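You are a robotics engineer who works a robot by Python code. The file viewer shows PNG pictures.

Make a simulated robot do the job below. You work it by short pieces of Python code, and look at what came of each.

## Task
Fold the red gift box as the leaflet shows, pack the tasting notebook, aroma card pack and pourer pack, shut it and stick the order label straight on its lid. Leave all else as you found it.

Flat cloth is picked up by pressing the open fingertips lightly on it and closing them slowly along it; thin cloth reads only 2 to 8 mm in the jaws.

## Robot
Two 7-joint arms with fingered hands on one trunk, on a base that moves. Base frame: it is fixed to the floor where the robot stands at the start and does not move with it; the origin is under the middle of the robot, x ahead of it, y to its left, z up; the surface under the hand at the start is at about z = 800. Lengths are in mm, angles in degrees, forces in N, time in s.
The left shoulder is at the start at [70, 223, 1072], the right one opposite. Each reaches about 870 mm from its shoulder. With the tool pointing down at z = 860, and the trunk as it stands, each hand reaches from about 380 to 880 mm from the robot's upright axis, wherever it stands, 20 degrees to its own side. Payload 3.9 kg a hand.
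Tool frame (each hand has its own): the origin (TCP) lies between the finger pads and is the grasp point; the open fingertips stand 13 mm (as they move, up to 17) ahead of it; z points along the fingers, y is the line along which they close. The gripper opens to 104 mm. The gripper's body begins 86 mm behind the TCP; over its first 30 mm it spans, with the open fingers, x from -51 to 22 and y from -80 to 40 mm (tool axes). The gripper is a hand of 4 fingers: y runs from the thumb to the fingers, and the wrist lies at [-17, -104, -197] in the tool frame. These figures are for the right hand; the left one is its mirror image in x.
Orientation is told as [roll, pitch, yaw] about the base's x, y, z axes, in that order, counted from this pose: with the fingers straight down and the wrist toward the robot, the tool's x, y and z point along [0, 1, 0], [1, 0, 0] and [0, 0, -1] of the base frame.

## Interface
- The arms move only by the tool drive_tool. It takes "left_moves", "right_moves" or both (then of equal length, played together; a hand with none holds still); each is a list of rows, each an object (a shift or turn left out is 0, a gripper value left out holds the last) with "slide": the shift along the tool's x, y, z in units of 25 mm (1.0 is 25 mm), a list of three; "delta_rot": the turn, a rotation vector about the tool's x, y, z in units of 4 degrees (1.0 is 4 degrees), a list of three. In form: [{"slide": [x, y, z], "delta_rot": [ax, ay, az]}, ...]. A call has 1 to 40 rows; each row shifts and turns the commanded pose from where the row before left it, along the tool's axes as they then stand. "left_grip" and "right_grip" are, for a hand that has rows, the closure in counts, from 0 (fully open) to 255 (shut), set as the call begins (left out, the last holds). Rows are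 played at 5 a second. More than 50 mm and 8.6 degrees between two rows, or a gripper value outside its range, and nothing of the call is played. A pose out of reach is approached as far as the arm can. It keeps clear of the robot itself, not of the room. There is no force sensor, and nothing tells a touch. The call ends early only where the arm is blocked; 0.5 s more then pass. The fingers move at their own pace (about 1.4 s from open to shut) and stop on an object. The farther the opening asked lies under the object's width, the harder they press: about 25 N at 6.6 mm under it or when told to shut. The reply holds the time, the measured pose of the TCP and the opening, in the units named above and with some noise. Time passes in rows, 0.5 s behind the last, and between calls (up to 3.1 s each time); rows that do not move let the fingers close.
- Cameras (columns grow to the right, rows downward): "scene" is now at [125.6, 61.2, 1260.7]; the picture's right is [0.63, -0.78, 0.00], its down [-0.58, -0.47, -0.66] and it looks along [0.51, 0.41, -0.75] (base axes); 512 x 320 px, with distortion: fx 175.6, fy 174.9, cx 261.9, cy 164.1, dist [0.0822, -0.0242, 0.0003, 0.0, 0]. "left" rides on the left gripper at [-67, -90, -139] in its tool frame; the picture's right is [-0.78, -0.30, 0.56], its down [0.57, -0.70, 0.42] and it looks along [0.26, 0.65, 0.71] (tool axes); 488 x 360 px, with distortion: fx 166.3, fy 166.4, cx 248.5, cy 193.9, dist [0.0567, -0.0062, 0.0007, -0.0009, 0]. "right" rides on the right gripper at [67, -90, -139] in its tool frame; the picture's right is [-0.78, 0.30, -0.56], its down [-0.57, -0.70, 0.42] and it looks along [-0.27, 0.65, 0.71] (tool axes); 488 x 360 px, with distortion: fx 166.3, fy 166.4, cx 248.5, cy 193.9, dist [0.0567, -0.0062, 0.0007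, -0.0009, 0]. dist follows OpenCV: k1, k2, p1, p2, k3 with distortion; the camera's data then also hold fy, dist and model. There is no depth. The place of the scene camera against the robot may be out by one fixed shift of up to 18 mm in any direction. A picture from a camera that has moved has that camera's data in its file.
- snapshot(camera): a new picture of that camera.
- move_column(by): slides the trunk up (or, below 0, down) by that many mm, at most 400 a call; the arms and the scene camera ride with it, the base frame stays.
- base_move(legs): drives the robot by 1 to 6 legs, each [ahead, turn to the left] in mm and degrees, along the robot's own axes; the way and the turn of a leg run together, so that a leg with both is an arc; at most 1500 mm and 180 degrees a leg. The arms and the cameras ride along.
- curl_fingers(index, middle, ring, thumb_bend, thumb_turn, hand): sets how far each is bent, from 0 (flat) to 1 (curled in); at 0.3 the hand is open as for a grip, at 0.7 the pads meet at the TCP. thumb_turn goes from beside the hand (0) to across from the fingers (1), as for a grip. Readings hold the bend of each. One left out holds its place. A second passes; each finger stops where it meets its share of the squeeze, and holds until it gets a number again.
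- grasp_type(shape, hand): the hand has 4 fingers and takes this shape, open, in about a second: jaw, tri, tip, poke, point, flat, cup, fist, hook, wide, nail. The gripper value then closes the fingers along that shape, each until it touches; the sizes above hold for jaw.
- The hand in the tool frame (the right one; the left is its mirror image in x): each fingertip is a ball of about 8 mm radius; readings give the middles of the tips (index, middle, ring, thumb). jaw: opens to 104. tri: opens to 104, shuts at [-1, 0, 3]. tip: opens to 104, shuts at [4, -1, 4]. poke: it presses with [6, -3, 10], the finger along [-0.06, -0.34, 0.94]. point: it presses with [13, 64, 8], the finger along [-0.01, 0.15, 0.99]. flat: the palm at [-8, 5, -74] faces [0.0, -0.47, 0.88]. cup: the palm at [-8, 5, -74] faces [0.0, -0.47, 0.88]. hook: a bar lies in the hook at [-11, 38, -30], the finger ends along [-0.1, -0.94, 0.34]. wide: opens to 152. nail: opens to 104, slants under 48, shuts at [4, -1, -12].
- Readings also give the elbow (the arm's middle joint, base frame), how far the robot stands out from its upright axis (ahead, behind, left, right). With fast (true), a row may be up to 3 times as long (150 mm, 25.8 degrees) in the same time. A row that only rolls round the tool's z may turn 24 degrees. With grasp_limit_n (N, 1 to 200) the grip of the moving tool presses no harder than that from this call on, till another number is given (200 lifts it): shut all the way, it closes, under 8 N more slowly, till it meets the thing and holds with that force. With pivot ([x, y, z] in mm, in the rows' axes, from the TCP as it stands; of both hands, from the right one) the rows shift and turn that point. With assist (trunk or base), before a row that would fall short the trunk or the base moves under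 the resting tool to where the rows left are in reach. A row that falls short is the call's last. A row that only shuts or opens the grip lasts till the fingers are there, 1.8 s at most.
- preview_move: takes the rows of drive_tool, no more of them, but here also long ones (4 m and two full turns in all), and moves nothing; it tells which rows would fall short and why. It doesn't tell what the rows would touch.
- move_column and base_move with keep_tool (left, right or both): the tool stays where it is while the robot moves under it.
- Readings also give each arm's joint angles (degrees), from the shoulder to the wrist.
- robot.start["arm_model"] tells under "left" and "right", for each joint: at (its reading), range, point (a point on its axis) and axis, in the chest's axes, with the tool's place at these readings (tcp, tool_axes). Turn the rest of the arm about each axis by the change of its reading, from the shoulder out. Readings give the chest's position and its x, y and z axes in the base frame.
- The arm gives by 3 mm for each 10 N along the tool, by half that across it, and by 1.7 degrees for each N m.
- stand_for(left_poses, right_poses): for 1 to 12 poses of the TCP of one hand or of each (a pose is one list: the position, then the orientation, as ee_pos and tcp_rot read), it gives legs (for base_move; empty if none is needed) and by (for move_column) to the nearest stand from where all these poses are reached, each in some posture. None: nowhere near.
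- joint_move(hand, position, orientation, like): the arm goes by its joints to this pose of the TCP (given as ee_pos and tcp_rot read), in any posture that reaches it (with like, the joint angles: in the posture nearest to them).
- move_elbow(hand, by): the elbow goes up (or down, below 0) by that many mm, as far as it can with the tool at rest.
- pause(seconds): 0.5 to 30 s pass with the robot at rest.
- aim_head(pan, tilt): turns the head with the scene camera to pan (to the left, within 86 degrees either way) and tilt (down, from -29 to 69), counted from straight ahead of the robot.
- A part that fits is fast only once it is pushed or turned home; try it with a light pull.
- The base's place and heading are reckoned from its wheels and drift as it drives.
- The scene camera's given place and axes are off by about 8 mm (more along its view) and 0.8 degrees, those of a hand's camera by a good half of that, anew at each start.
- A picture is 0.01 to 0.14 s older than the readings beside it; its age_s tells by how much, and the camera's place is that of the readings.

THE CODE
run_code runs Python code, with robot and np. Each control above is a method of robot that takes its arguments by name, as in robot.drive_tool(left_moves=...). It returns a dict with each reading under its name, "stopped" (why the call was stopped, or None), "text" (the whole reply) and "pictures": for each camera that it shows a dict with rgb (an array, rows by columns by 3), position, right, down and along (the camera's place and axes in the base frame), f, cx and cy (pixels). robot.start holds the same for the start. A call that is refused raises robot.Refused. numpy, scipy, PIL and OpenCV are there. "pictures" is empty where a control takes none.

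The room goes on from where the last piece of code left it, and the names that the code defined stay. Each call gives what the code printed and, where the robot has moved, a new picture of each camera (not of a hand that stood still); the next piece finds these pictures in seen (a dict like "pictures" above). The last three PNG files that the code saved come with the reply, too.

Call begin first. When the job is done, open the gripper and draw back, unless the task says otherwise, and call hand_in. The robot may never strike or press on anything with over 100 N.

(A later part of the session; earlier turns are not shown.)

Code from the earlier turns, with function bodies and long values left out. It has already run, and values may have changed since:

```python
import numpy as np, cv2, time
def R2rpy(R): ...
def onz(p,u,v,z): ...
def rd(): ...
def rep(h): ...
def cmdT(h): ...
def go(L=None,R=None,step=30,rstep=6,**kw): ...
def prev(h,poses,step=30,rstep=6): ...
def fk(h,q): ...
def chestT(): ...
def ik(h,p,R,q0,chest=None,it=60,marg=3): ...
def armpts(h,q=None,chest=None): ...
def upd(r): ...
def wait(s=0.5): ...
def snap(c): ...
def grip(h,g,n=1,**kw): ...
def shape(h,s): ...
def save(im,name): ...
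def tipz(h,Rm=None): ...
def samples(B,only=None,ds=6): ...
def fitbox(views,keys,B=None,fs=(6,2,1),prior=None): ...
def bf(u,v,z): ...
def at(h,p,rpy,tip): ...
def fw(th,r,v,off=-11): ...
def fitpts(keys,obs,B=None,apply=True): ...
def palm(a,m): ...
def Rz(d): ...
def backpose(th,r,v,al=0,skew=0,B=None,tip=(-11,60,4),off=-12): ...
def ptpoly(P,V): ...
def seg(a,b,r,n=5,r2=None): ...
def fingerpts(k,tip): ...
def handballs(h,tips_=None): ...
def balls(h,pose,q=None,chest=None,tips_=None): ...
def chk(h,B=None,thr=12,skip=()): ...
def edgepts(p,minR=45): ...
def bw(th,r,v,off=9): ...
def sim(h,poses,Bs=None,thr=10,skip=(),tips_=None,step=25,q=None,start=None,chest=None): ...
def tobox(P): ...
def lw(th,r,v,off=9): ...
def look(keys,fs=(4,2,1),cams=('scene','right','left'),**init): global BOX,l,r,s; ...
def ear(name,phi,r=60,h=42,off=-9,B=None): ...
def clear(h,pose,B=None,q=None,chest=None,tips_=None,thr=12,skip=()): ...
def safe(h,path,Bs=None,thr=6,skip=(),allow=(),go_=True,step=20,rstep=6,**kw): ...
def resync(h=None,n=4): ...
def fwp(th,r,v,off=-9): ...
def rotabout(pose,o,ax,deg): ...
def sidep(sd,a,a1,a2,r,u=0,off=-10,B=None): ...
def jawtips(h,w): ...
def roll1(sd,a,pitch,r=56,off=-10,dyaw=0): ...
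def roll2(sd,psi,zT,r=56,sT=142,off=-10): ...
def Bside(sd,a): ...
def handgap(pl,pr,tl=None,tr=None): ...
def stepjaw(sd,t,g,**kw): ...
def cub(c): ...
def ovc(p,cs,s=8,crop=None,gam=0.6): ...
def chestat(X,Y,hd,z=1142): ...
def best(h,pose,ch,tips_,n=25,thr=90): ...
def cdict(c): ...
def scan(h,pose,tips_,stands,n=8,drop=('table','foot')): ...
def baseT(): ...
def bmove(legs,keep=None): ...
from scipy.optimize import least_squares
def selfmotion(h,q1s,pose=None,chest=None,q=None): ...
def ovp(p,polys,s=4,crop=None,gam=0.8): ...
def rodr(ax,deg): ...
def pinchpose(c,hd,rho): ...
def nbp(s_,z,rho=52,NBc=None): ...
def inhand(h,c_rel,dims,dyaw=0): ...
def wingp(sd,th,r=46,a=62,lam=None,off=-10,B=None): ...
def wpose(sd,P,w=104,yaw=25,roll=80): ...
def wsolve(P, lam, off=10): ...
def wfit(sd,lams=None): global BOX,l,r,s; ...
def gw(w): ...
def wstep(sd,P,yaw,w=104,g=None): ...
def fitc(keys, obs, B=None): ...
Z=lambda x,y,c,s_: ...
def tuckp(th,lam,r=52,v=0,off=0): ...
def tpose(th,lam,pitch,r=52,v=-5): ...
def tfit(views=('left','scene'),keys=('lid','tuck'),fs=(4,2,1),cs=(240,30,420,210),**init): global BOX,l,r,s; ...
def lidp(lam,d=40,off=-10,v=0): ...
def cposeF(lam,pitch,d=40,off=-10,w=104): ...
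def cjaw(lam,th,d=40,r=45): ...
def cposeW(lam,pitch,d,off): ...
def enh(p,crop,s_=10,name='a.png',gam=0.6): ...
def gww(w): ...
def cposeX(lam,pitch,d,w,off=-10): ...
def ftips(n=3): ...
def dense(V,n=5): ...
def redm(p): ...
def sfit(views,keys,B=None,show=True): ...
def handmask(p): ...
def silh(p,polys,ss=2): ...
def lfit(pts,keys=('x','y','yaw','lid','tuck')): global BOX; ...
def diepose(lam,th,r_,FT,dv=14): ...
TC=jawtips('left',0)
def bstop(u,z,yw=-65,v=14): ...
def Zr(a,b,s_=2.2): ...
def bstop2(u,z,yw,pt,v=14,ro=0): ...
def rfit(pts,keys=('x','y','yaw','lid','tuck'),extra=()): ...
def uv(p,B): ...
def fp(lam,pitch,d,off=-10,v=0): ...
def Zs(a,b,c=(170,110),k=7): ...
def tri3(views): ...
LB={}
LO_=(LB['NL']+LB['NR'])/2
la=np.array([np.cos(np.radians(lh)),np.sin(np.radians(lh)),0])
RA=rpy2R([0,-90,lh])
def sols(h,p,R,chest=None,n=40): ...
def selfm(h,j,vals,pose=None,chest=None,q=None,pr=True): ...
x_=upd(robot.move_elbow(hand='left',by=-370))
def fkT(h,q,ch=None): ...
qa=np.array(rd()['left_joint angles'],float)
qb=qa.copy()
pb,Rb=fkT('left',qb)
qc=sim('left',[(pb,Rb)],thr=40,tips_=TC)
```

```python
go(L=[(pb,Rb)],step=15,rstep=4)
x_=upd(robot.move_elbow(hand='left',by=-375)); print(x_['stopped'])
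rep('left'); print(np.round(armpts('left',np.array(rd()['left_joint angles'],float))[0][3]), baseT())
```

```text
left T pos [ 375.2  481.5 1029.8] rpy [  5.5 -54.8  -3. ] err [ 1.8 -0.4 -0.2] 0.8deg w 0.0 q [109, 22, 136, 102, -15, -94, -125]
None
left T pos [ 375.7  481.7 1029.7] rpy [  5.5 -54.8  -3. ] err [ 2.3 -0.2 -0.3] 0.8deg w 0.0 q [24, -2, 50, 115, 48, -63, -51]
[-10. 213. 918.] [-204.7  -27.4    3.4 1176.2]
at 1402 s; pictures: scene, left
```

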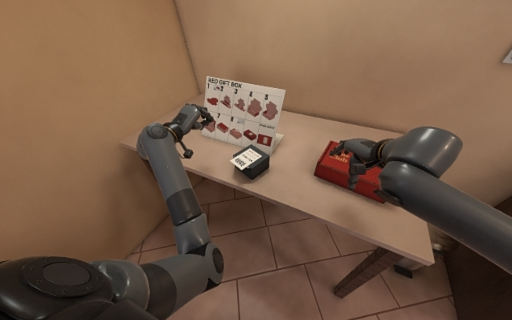

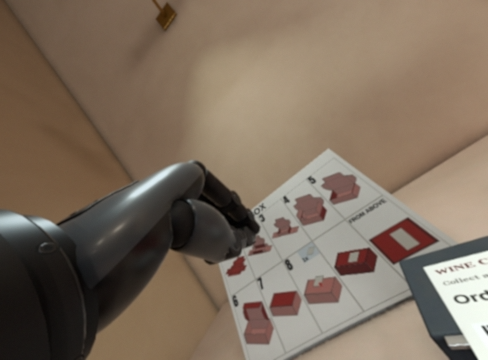

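```python
l=snap('left'); enh(l,(290,185,450,330),7,'a.png',0.9)
qa=np.array(rd()['left_joint angles'],float)
qe,e,a=ik('left',np.array([330,390,985.]),RA,np.array([-7,35,0,97,20,48,24.])); print(np.round(qe),e)
JP=[]
for t in np.linspace(0,1,9)[1:]:
    q=qa+(qe-qa)*t; p_,R_=fkT('left',q); JP.append((p_,R_)); print(np.round(q).astype(int).tolist(),np.round(p_),np.round(R_[:,2],2))
sim('left',JP,thr=40,tips_=TC); print(prev('left',JP))
```

```text
[-11.  38.  -3.  93.  17.  51.  24.] 0.07165467175803561
[19, 3, 44, 112, 44, -48, -42] [ 386.  512. 1039.] [ 0.83  0.14 -0.54]
[15, 8, 37, 109, 40, -34, -32] [ 395.  532. 1048.] [ 0.85  0.22 -0.48]
[11, 13, 30, 106, 36, -20, -23] [ 400.  539. 1057.] [ 0.88  0.27 -0.39]
[6, 18, 23, 104, 33, -6, -14] [ 402.  532. 1061.] [ 0.92  0.28 -0.29]
[2, 23, 17, 101, 29, 8, -4] [ 400.  512. 1057.] [ 0.96  0.23 -0.18]
[-2, 28, 10, 98, 25, 22, 5] [ 389.  478. 1044.] [ 0.99  0.12 -0.09]
[-7, 33, 3, 95, 21, 37, 15] [ 368.  436. 1020.] [ 1.   -0.06 -0.02]
[-11, 38, -3, 93, 17, 51, 24] [330. 390. 985.] [ 0.96 -0.29 -0.  ]
  0 [27, -2, 52, 112, 42, -55, -49] ikerr 0 elb [6, 207, 926] {}
  1 [30, -4, 53, 110, 41, -48, -51] ikerr 0 elb [15, 201, 932] {}
  2 [30, -5, 54, 109, 46, -41, -55] ikerr 0 elb [15, 196, 932] {}
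  3 [27, -5, 53, 108, 59, -36, -64] ikerr 0 elb [2, 196, 924] {}
  4 [22, -4, 52, 108, 78, -36, -77] ikerr 0 elb [-20, 201, 913] {}
  5 [19, -5, 54, 106, 95, -44, -89] ikerr 0 elb [-35, 197, 907] {}
  6 [15, -7, 55, 103, 106, -57, -93] ikerr 0 elb [-53, 191, 901] {}
  7 [10, -7, 55, 101, 113, -71, -91] ikerr 0 elb [-78, 191, 894] {}
every row is in reach
left fingertips at the last pose, as now bent (base frame): [[191.0, 470.0, 989.0], [189.0, 488.0, 989.0], [185.0, 507.0, 990.0], [187.0, 478.0, 983.0]]
at 1402 s; pictures: scene, a.png
```

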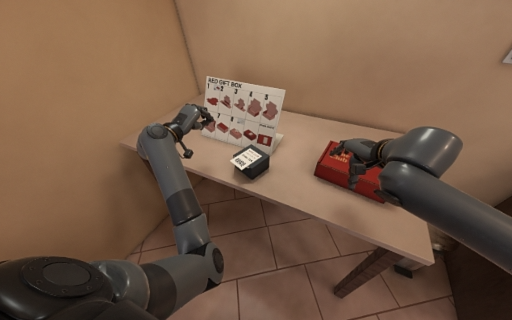

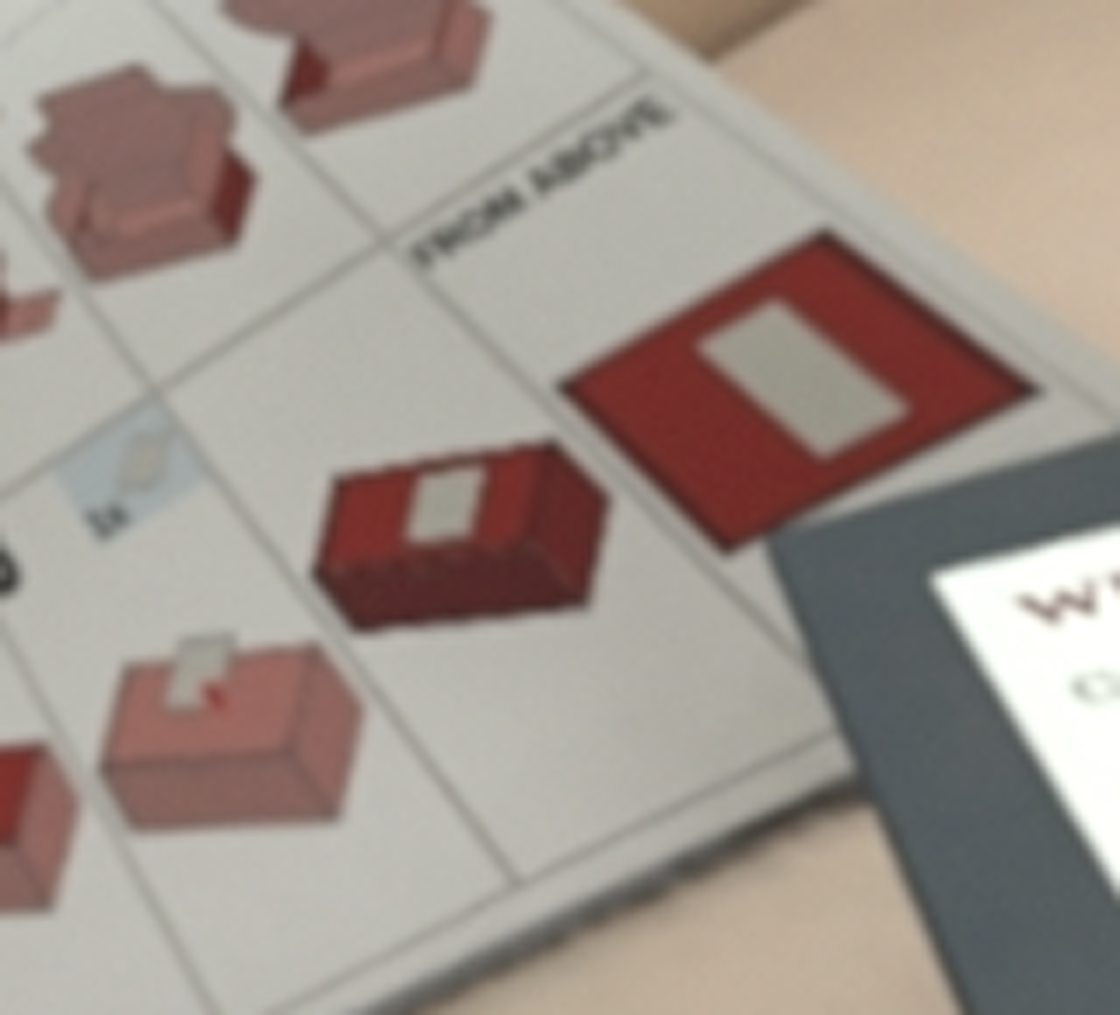

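```python
def und(p,a,b): 
    X=np.array(onz(p,a,b,0 if True else 0)); d=X-np.array(p['position']); return [d@p['right']/(d@p['along']),d@p['down']/(d@p['along'])]
bx=np.array([und(l,*Z(a,b,(290,185),7)) for a,b in [(556,387),(825,228),(1040,390),(727,555)]],np.float32)
lx=np.array([und(l,*Z(a,b,(290,185),7)) for a,b in [(696,347),(775,298),(910,408),(824,460)]],np.float32)
H_=cv2.getPerspectiveTransform(bx,np.array([[87,132],[87,-132],[-87,-132],[-87,132]],np.float32))
o_=cv2.perspectiveTransform(lx[None],H_)[0]; print(np.round(o_,1),o_.mean(0))
```

```text
[[ 57.3  18.7]
 [ 59.4 -58.4]
 [-57.6 -58.3]
 [-61.1  19. ]] [ -0.4904642 -19.767145 ]
at 1402 s; pictures: none, as the robot has not moved
```

```python
LU,LV=0,-20
def nextq(q,qe,k=12):
    d=qe-q; w=np.array([.3,.3,.3,.3,.3,1,.3]); d=d*w
    return q+d*min(1,k/np.abs(d).max())
q=qa.copy()
for i in range(12):
    qt=nextq(q,qe); p_,R_=fkT('left',qt); q,e,a=ik('left',p_,R_,q); print(np.round(q).astype(int).tolist(),np.round(p_),np.round(R_[:,2],2),clear('left',(p_,R_),None,q,tips_=TC,thr=50))
```

```text
[26, -3, 53, 114, 46, -54, -52] [ 378.  514. 1054.] [ 0.86  0.17 -0.48] []
[29, -4, 55, 113, 45, -45, -54] [ 375.  545. 1079.] [ 0.88  0.29 -0.39] []
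[32, -5, 57, 113, 45, -37, -55] [ 365.  576. 1104.] [ 0.87  0.4  -0.29] []
[34, -5, 59, 113, 46, -29, -58] [ 349.  604. 1127.] [ 0.83  0.52 -0.2 ] []
[35, -5, 60, 112, 48, -20, -60] [ 328.  629. 1149.] [ 0.77  0.62 -0.11] []
[35, -4, 60, 112, 53, -11, -63] [ 303.  650. 1168.] [ 0.7   0.71 -0.04] []
[32, -1, 57, 112, 58, 0, -66] [ 278.  666. 1184.] [0.62 0.79 0.03] []
[27, 3, 52, 111, 62, 13, -64] [ 254.  676. 1196.] [0.53 0.84 0.1 ] []
[22, 7, 45, 110, 61, 26, -58] [ 235.  675. 1208.] [0.47 0.86 0.19] []
[17, 12, 38, 107, 56, 38, -46] [ 228.  655. 1220.] [0.44 0.83 0.33] []
[12, 17, 30, 105, 51, 46, -35] [ 242.  621. 1223.] [0.51 0.73 0.46] []
[6, 23, 23, 103, 46, 50, -24] [ 270.  579. 1211.] [0.64 0.57 0.52] []
at 1402 s; pictures: none, as the robot has not moved
```

```python
resync('left')
for i in range(10):
    q=np.array(rd()['left_joint angles'],float)
    qt=nextq(q,qe,14); p1,R1=fkT('left',qt); pm,Rm_=fkT('left',q); pc,Rc=cmdT('left')
    p_=pc+(p1-pm); R_=R1@Rm_.T@Rc
    assert p_[0]<440 and p_[2]>980 and p_[1]<720, p_
    go(L=[(p_,R_)],step=25,rstep=7)
    if rd()['left_joint angles'][5]>30: break
```

```text
left T pos [ 377.7  518.7 1058.8] rpy [  3.5 -62.3   8.2] err [-0.  -0.2  0.7] 0.2deg w 0.0 q [22, 0, 48, 114, 47, -48, -48]
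left T pos [ 372.8  554.2 1089.1] rpy [ -3.  -69.9  22.6] err [0.1 2.3 1. ] 0.3deg w 0.0 q [20, 3, 45, 113, 46, -33, -44]
left T pos [ 361.2  578.2 1119.5] rpy [-19.5 -77.5  46.1] err [0.7 0.4 1.1] 0.3deg w 0.0 q [19, 3, 44, 112, 46, -21, -43]
left T pos [ 343.1  597.1 1147.9] rpy [-64.1 -81.5  96.5] err [1.  0.2 1.2] 0.3deg w 0.0 q [19, 4, 43, 112, 50, -9, -46]
left T pos [ 319.7  610.8 1170.3] rpy [-108.1  -77.4  145.4] err [-0.  -0.   0.9] 0.4deg w 0.0 q [16, 7, 40, 111, 54, 5, -46]
left T pos [ 296.4  615.4 1187.1] rpy [-125.5  -70.3  166.5] err [-0.6  0.1  1.2] 0.3deg w 0.0 q [12, 11, 35, 110, 54, 19, -42]
left T pos [ 278.6  605.7 1200.2] rpy [-137.2  -62.6  178.1] err [-0.3  1.8  3.6] 0.3deg w 0.0 q [8, 16, 29, 108, 52, 34, -35]
at 1410 s; pictures: scene, left
```

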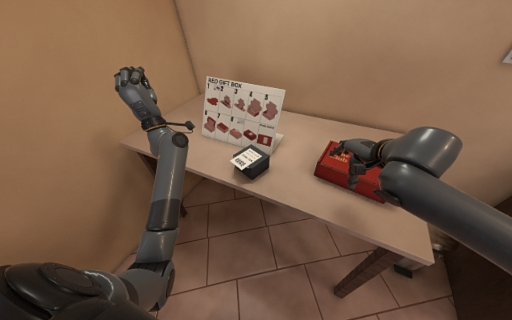

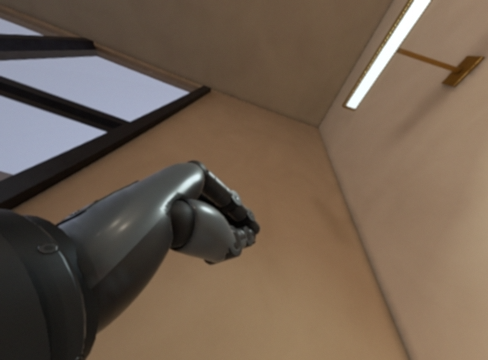

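```python
qa=np.array(rd()['left_joint angles'],float)
JP=[fkT('left',qa+(qe-qa)*t) for t in (0.25,0.5,0.75)]+[(np.array([330,390,985.]),RA)]
pre=[(LO_-55*la+[0,0,60],RA),(LO_-45*la,RA)]
print([np.round(p[0]) for p in JP])
sim('left',JP+pre+[(LO_+8*la,RA)],thr=30,tips_=TC); print(prev('left',JP+pre+[(LO_+8*la,RA)]))
```

```text
[array([ 310.,  559., 1174.]), array([ 335.,  505., 1131.]), array([ 344.,  447., 1067.]), array([330., 390., 985.])]
  0 [2, 24, 20, 105, 48, 40, -23] ikerr 0 elb [-116, 328, 918] {}
  1 [-3, 32, 10, 101, 44, 45, -11] ikerr 0 elb [-145, 359, 934] {}
  2 [-8, 41, -1, 98, 40, 50, 1] ikerr 0 elb [-169, 388, 956] {}
  3 [-11, 49, -12, 96, 35, 54, 13] ikerr 0 elb [-186, 412, 982] {}
  4 [-16, 47, -15, 94, 32, 61, 11] ikerr 0 elb [-210, 401, 976] {}
  5 [-9, 43, -22, 80, 31, 69, 12] ikerr 0 elb [-177, 386, 956] {}
  6 [0, 40, -25, 73, 31, 67, 12] ikerr 0 elb [-133, 376, 946] {'f0-dispTop': 16, 'f0-dispFront': 16, 'f1-dispTop': 16, 'f1-dispFront': 16, 'f2-dispTop': 19, 'f2-dispFront': 19, 'thumb-dispTop': 16, 'thumb-dispFront': 15}
every row is in reach
left fingertips at the last pose, as now bent (base frame): [[218.0, 449.0, 881.0], [216.0, 467.0, 881.0], [213.0, 486.0, 882.0], [215.0, 457.0, 875.0]]
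at 1410 s; pictures: scene
```

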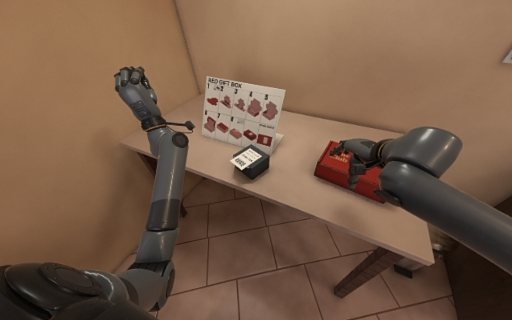

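```python
import warnings; warnings.filterwarnings('ignore')
go(L=JP,step=20,rstep=6)
shape('left','tri'); grip('left',165)
print(rd()['left_fingertips'],rd()['left_gripper_width'])
go(R=[([410,90,960],[0,-20,45])],step=20,rstep=6)
```

```text
left T pos [330.3 390.2 986.1] rpy [ 161.6  -89.8 -178.4] err [0.3 0.2 1.1] 0.3deg w 0.0 q [-11, 49, -11, 95, 34, 54, 14]
[[-9.6, 26.4, 3.9], [10.7, 25.4, 2.7], [30.0, -6.7, -54.3], [0.3, -26.3, 1.6]] 37.5
right T pos [407.5  89.4 959.9] rpy [  0.  -20.1  45.1] err [-2.5 -0.6 -0.1] 0.1deg w 104.0 q [54, 37, -60, 104, 30, -47, 42]
at 1419 s; pictures: scene, right, left
```

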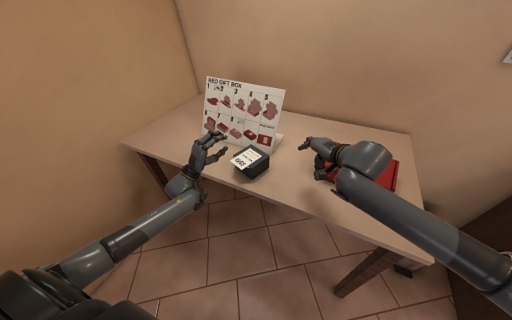

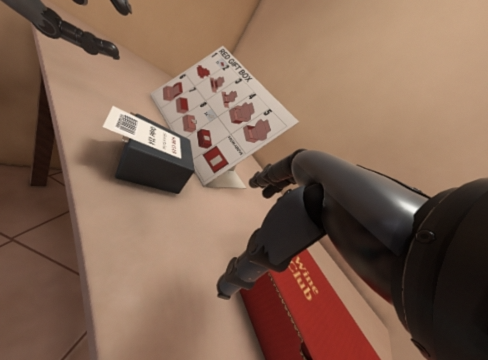

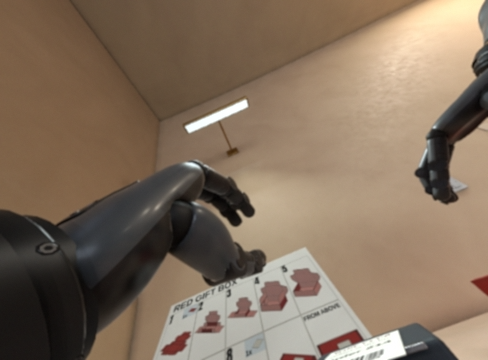

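```python
TT=np.array(rd()['left_fingertips'])
print(clear('left',pre[1],tips_=TT,thr=30))
go(L=pre,step=12,rstep=4); resync('left')
s=snap('scene'); r=snap('right'); l=snap('left')
lab=np.array([LB[k] for k in ('NL','NR','FR','FL')])
save(ovp(l,[lab],s=5,crop=(190,140,400,320)),'a.png'); save(ovp(r,[lab],s=6,crop=(30,40,210,200)),'b.png')
```

```text
[]
left T pos [301.  375.4 876.9] rpy [164.1 -89.6 179.4] err [ 2.4 -0.3  0.9] 0.4deg w 37.7 q [-9, 42, -21, 79, 29, 69, 12]
at 1424 s; pictures: scene, left, a.png, b.png
```

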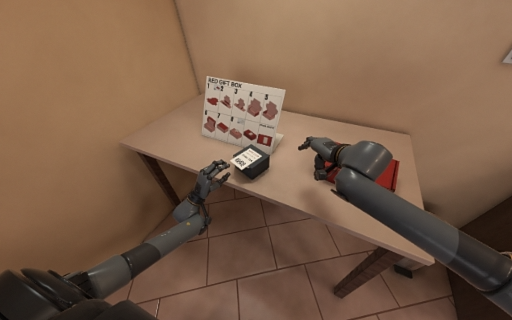

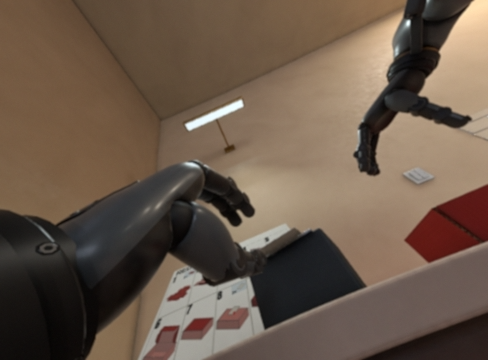

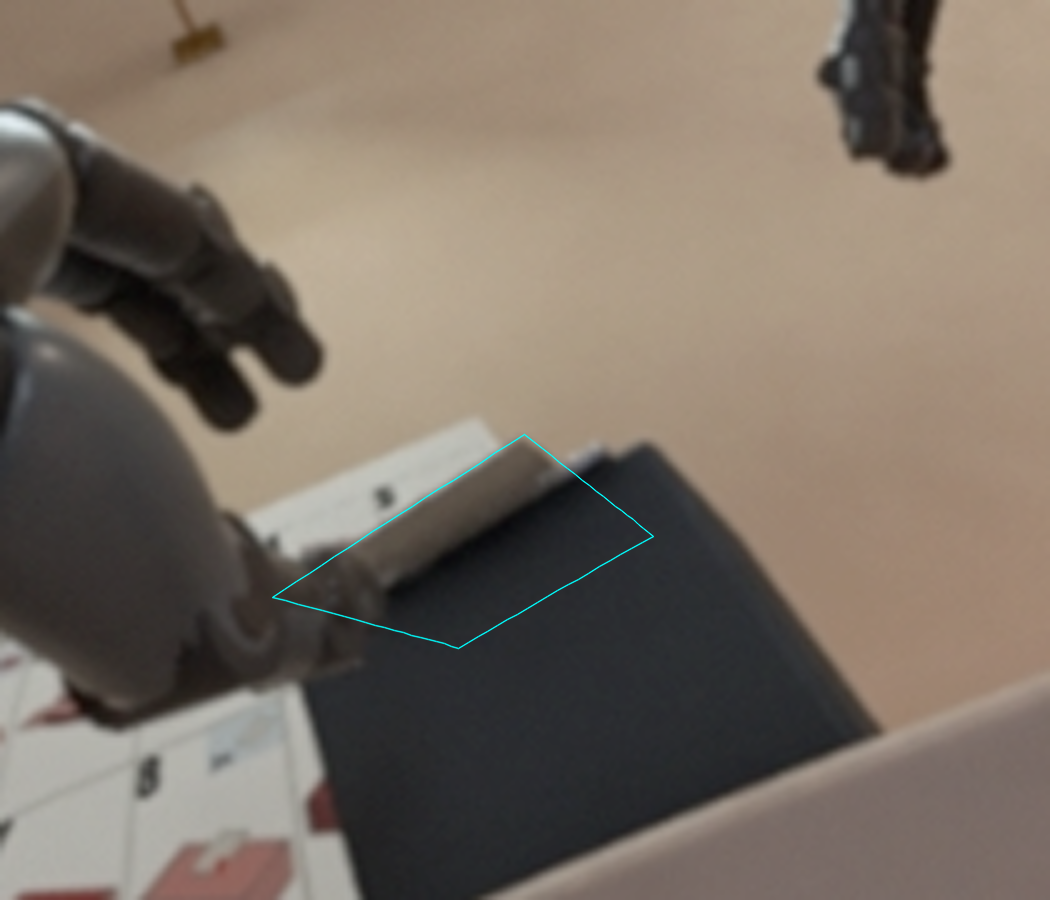

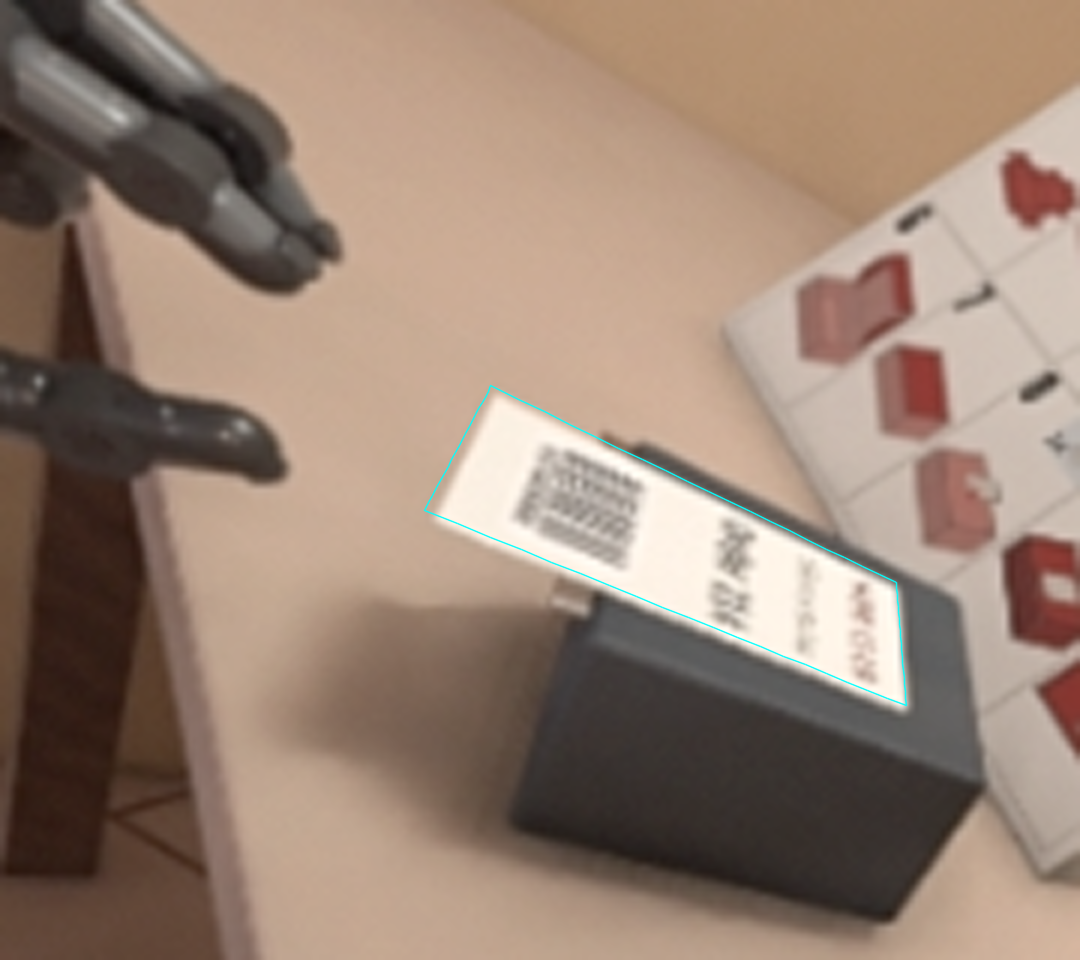

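```python
go(L=[(LO_+9*la,RA)],step=6,rstep=2); resync('left'); go(L=[(LO_+10*la,RA)],step=3,rstep=2)
r=snap('right'); l=snap('left')
enh(l,(190,140,400,320),5,'a.png',0.7); enh(r,(60,60,210,200),7,'b.png',0.8)
```

```text
left T pos [348.9 362.5 874.4] rpy [166.6 -89.8 176.9] err [-1.5  2.2 -1.6] 0.2deg w 37.7 q [0, 39, -24, 72, 29, 67, 12]
left T pos [353.6 358.5 877.7] rpy [  7.6 -89.7 -24.3] err [ 2.2 -1.5  1.7] 0.3deg w 37.7 q [0, 39, -23, 73, 29, 66, 12]
at 1429 s; pictures: scene, left, a.png, b.png
```

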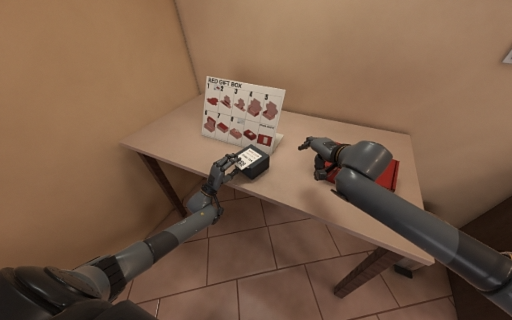

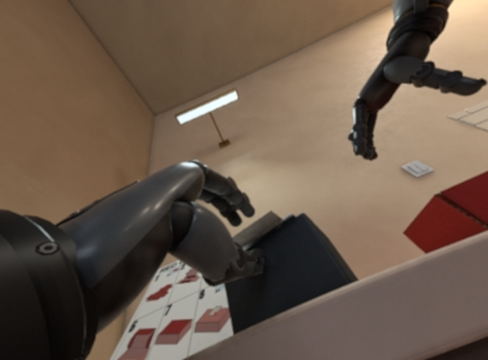

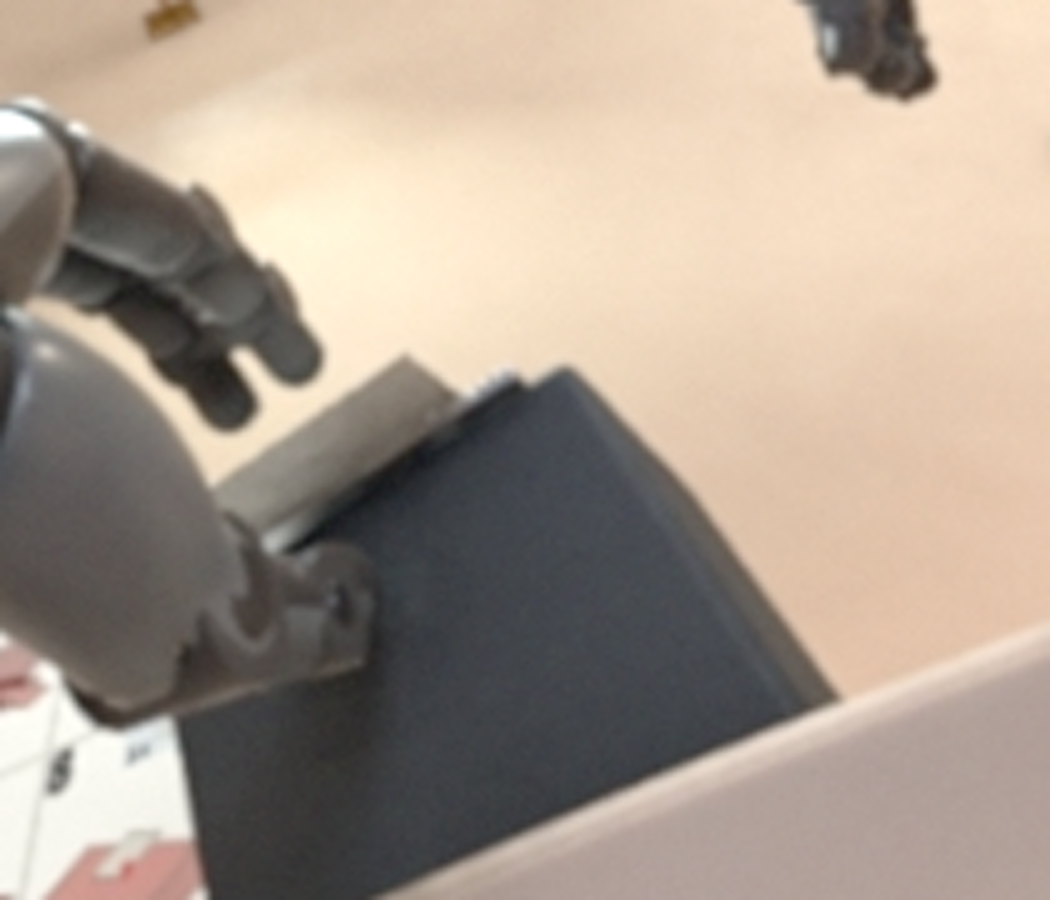

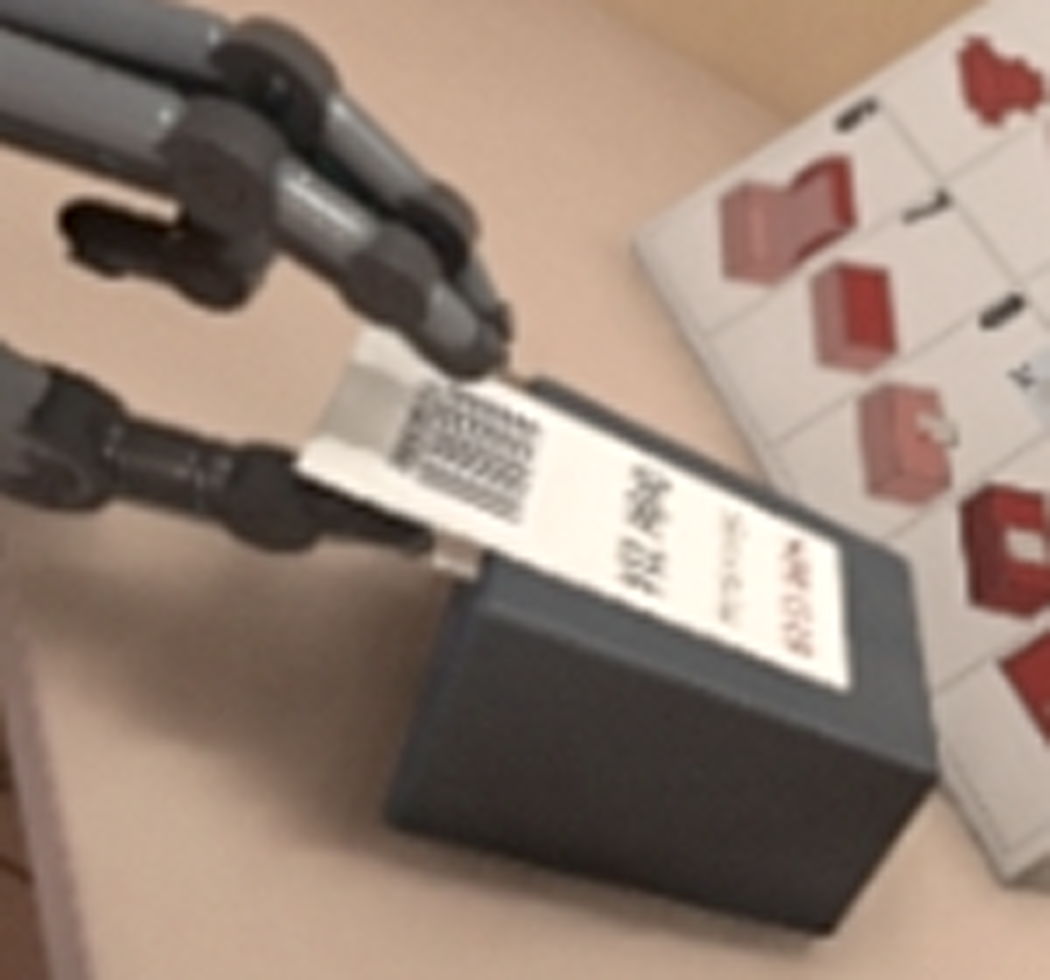

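```python
pc,Rc=cmdT('left'); go(L=[(pc-1.5*la-[0,0,0.7],Rc)],step=2)
grip('left',228,grasp_limit_n=7); print(rd()['left_fingertips'],rd()['left_gripper_width'])
l0_=snap('left'); enh(l0_,(190,140,400,320),5,'c.png',0.7)
grip('left',255,grasp_limit_n=7); wait(1.0); print(rd()['left_fingertips'],rd()['left_gripper_width'])
r=snap('right'); l=snap('left')
enh(l,(190,140,400,320),5,'a.png',0.7); enh(r,(60,60,210,200),7,'b.png',0.8)
```

```text
left T pos [351.3 360.4 875.3] rpy [  6.  -89.5 -22.5] err [ 1.3 -0.1  0. ] 0.5deg w 37.7 q [-1, 39, -23, 73, 29, 66, 12]
[[-8.0, 11.8, 4.2], [10.9, 13.5, 2.8], [30.0, -6.7, -54.3], [-0.8, -14.2, 3.0]] 12.1
[[-6.3, 4.5, 4.1], [11.5, 5.4, 4.1], [29.7, -6.0, -63.3], [0.1, -7.9, 2.9]] 0.0
at 1433 s; pictures: scene, left, c.png, a.png, b.png
```

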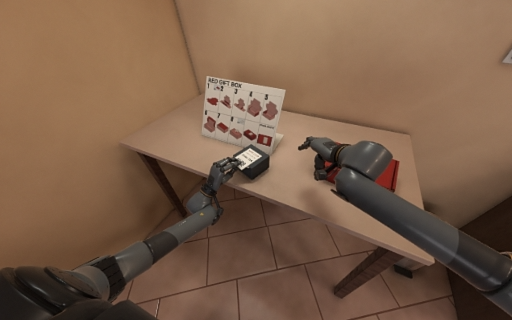

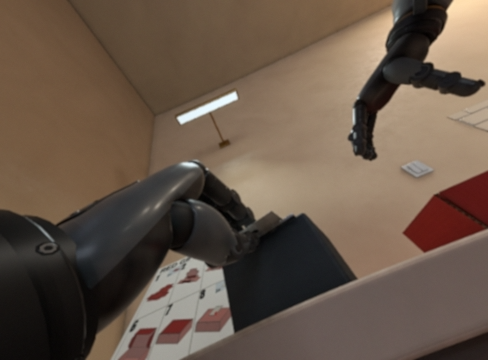

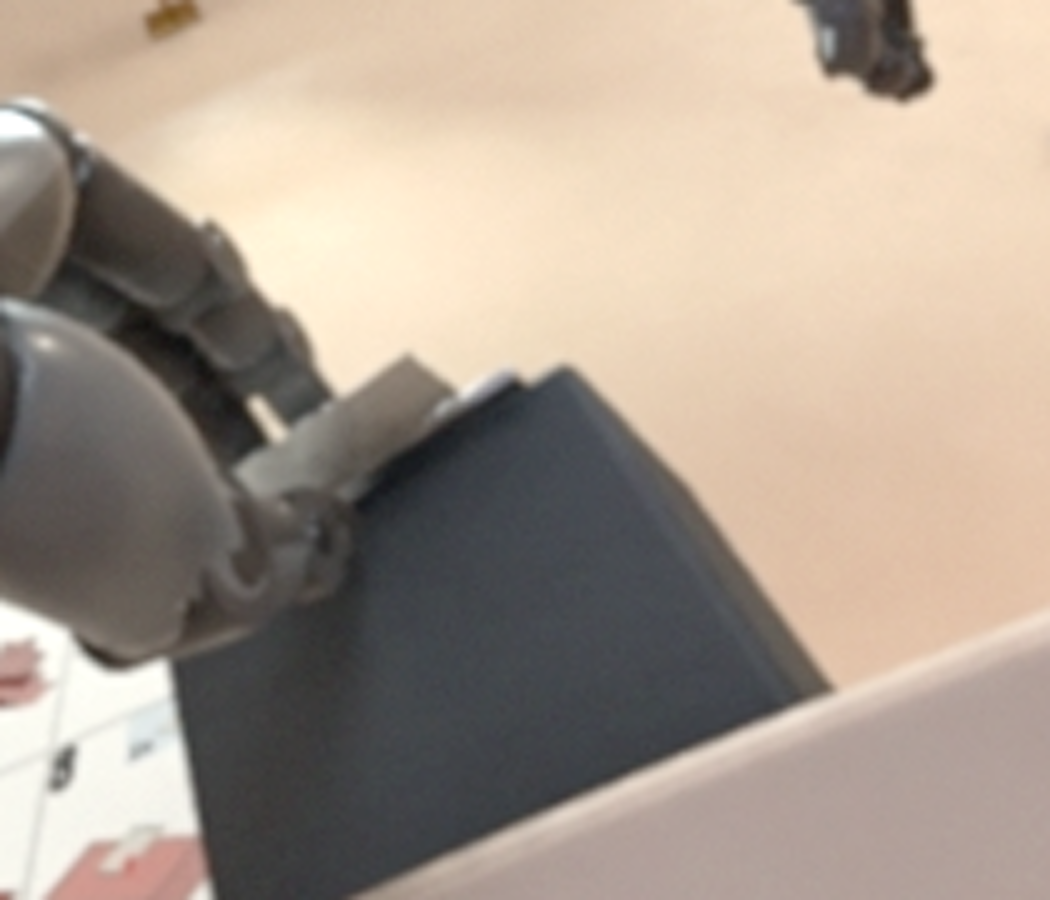

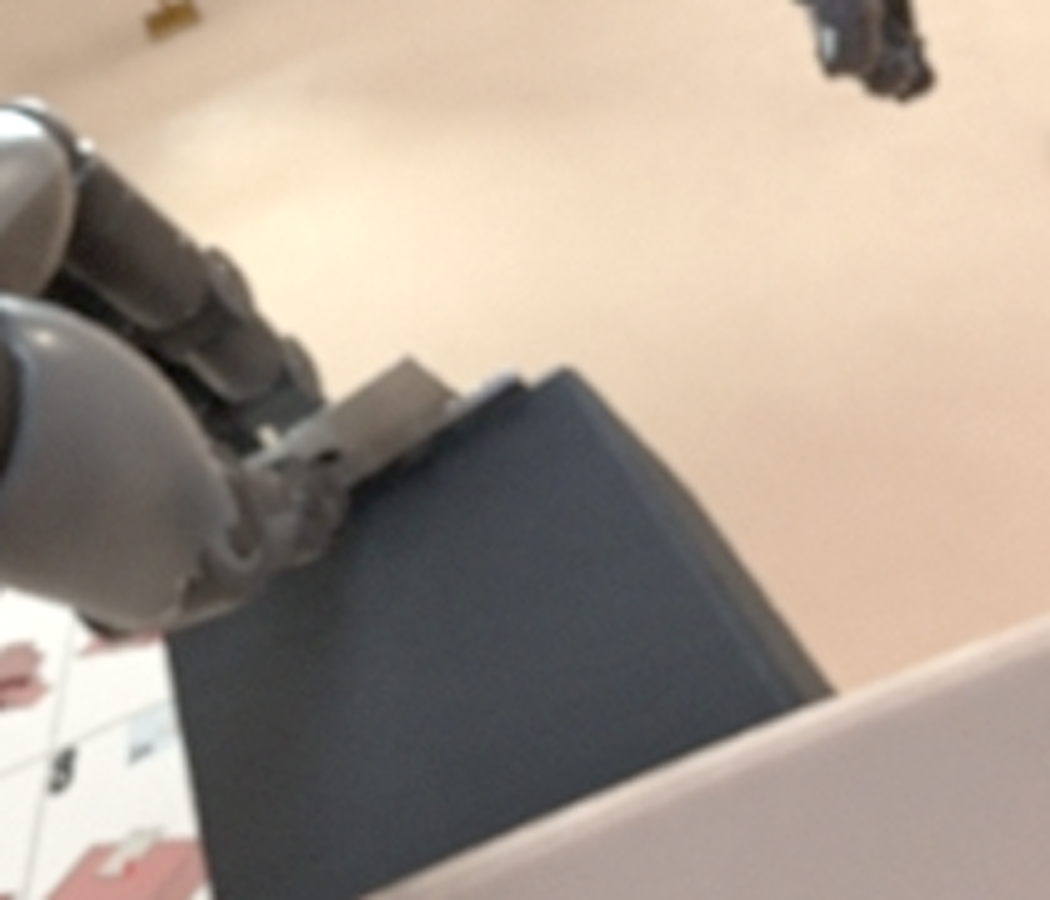

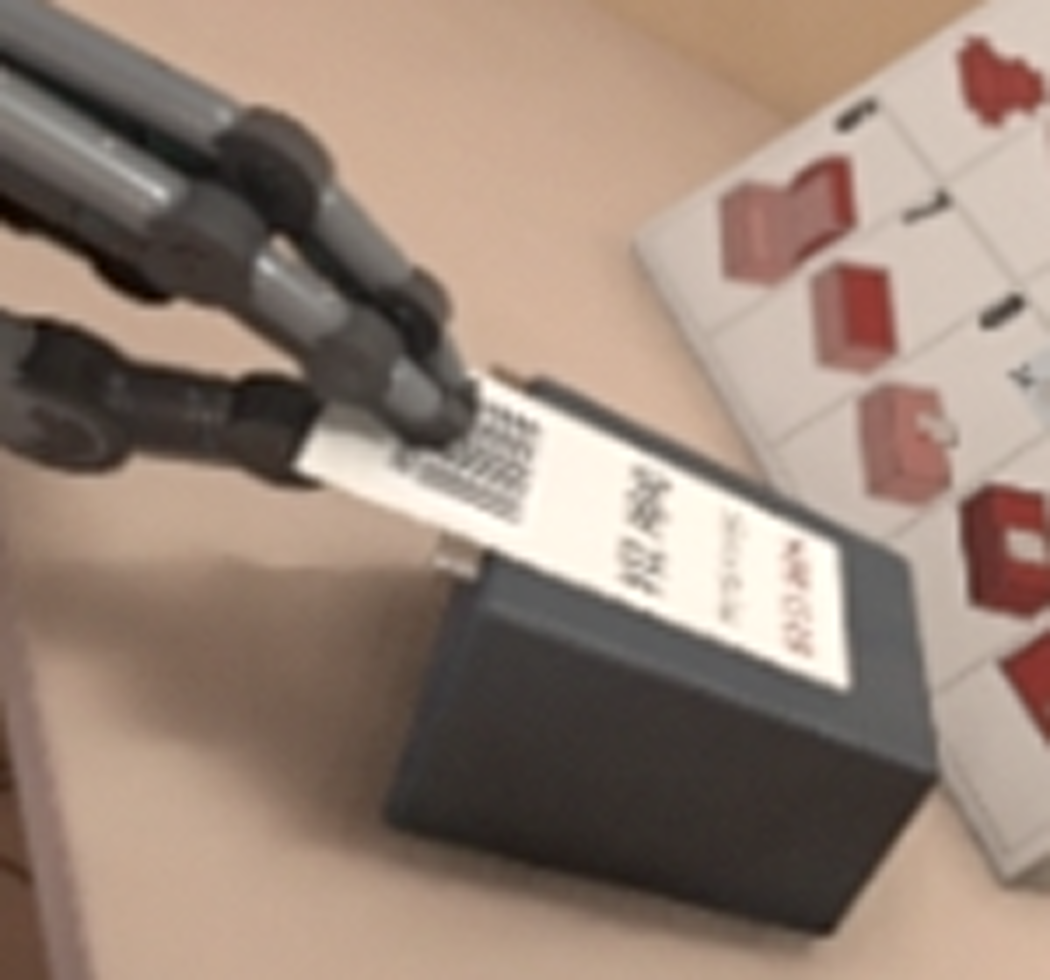

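```python
pc,Rc=cmdT('left'); PG=(pc.copy(),Rc.copy())
go(L=[(pc-3*la+[0,0,10],Rc)],step=2)
print(rd()['left_fingertips'])
r=snap('right'); l=snap('left')
enh(l,(190,140,400,320),5,'a.png',0.7); enh(r,(60,60,210,200),7,'b.png',0.8)
```

```text
left T pos [349.7 362.  884.5] rpy [  4.5 -89.4 -21. ] err [ 2.6  0.7 -0.8] 0.6deg w 0.0 q [-2, 40, -23, 76, 31, 64, 11]
[[-6.3, 4.5, 4.1], [11.5, 5.4, 4.1], [30.2, -4.7, -63.9], [0.1, -7.9, 2.9]]
at 1434 s; pictures: scene, left, a.png, b.png
```

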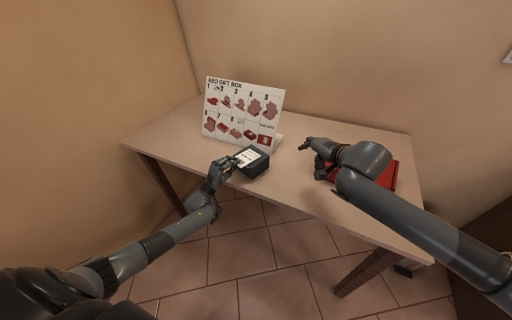

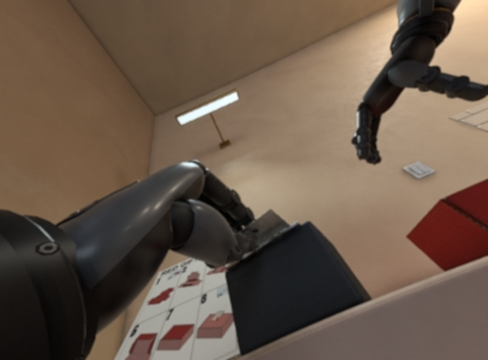

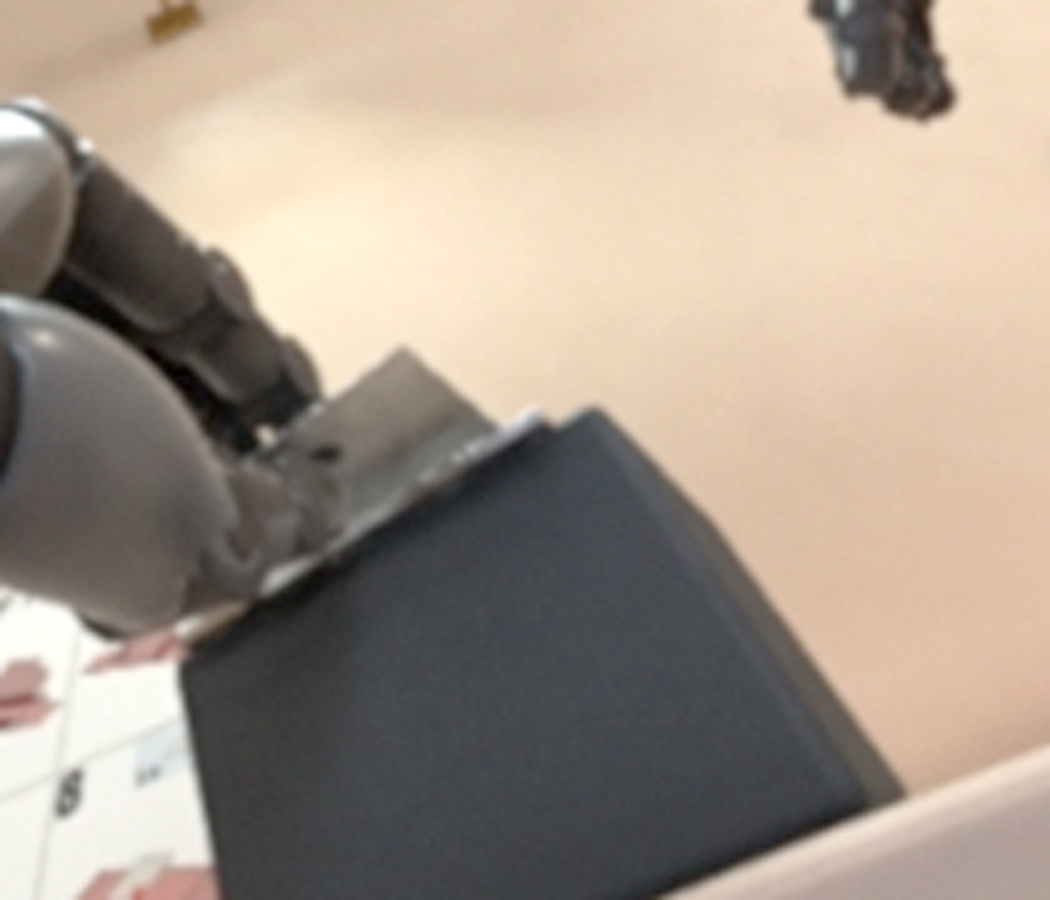

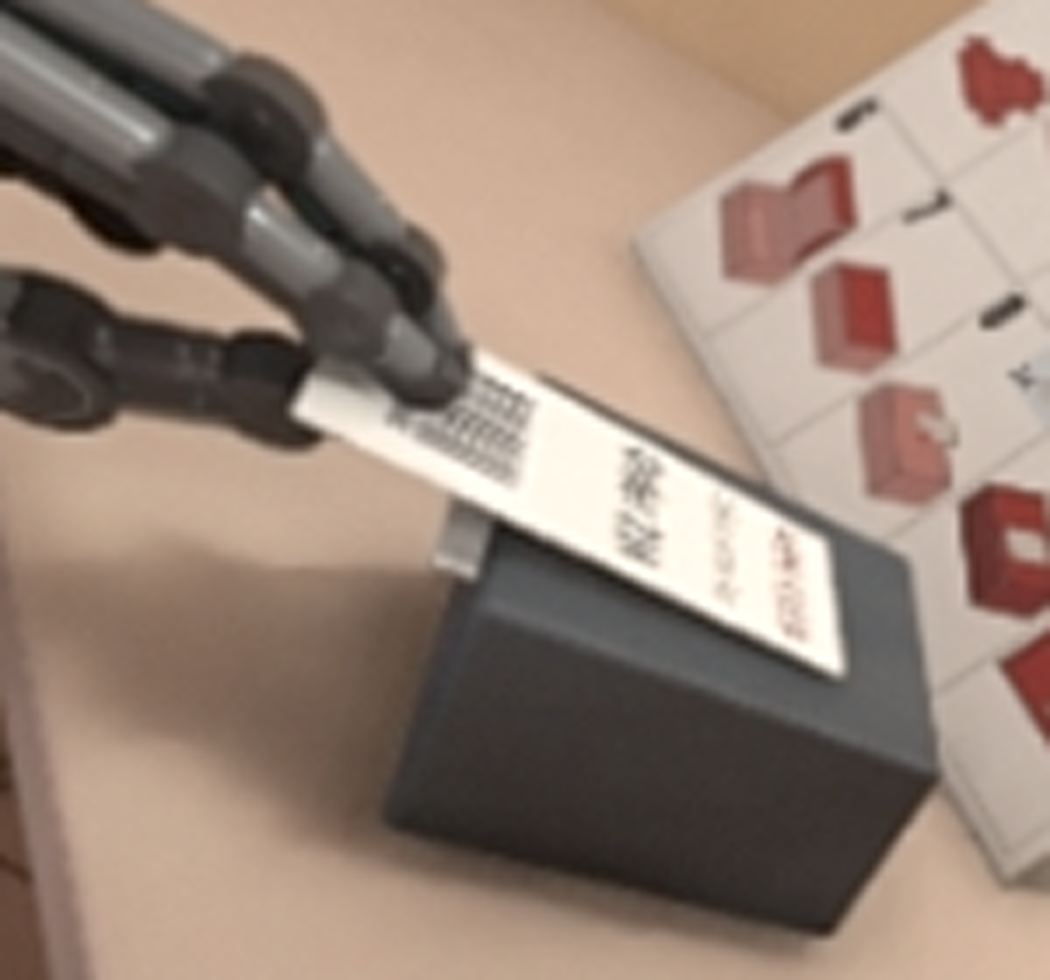

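```python
pc,Rc=cmdT('left')
go(L=[(pc-3*la+[0,0,25],Rc)],step=3); go(L=[(pc-6*la+[0,0,60],Rc)],step=6); wait(1.0)
print(rd()['left_fingertips'])
r=snap('right'); l=snap('left'); s=snap('scene')
enh(l,(190,140,400,320),5,'a.png',0.7); enh(r,(60,20,210,160),7,'b.png',0.8); enh(s,(200,120,290,190),11,'c.png',0.9)
```

```text
left T pos [346.4 361.6 911.7] rpy [  6.4 -89.5 -22.9] err [ 2.2 -0.5  1.4] 0.5deg w 0.0 q [-5, 42, -20, 83, 31, 60, 11]
left T pos [342.6 361.1 945.7] rpy [  4.7 -89.6 -21.3] err [ 1.3 -1.9  0.4] 0.4deg w 0.0 q [-8, 44, -16, 91, 32, 55, 11]
[[-6.3, 4.5, 4.1], [11.5, 5.4, 4.1], [29.9, -3.9, -65.2], [0.1, -7.9, 2.9]]
at 1439 s; pictures: scene, left, a.png, b.png, c.png
```

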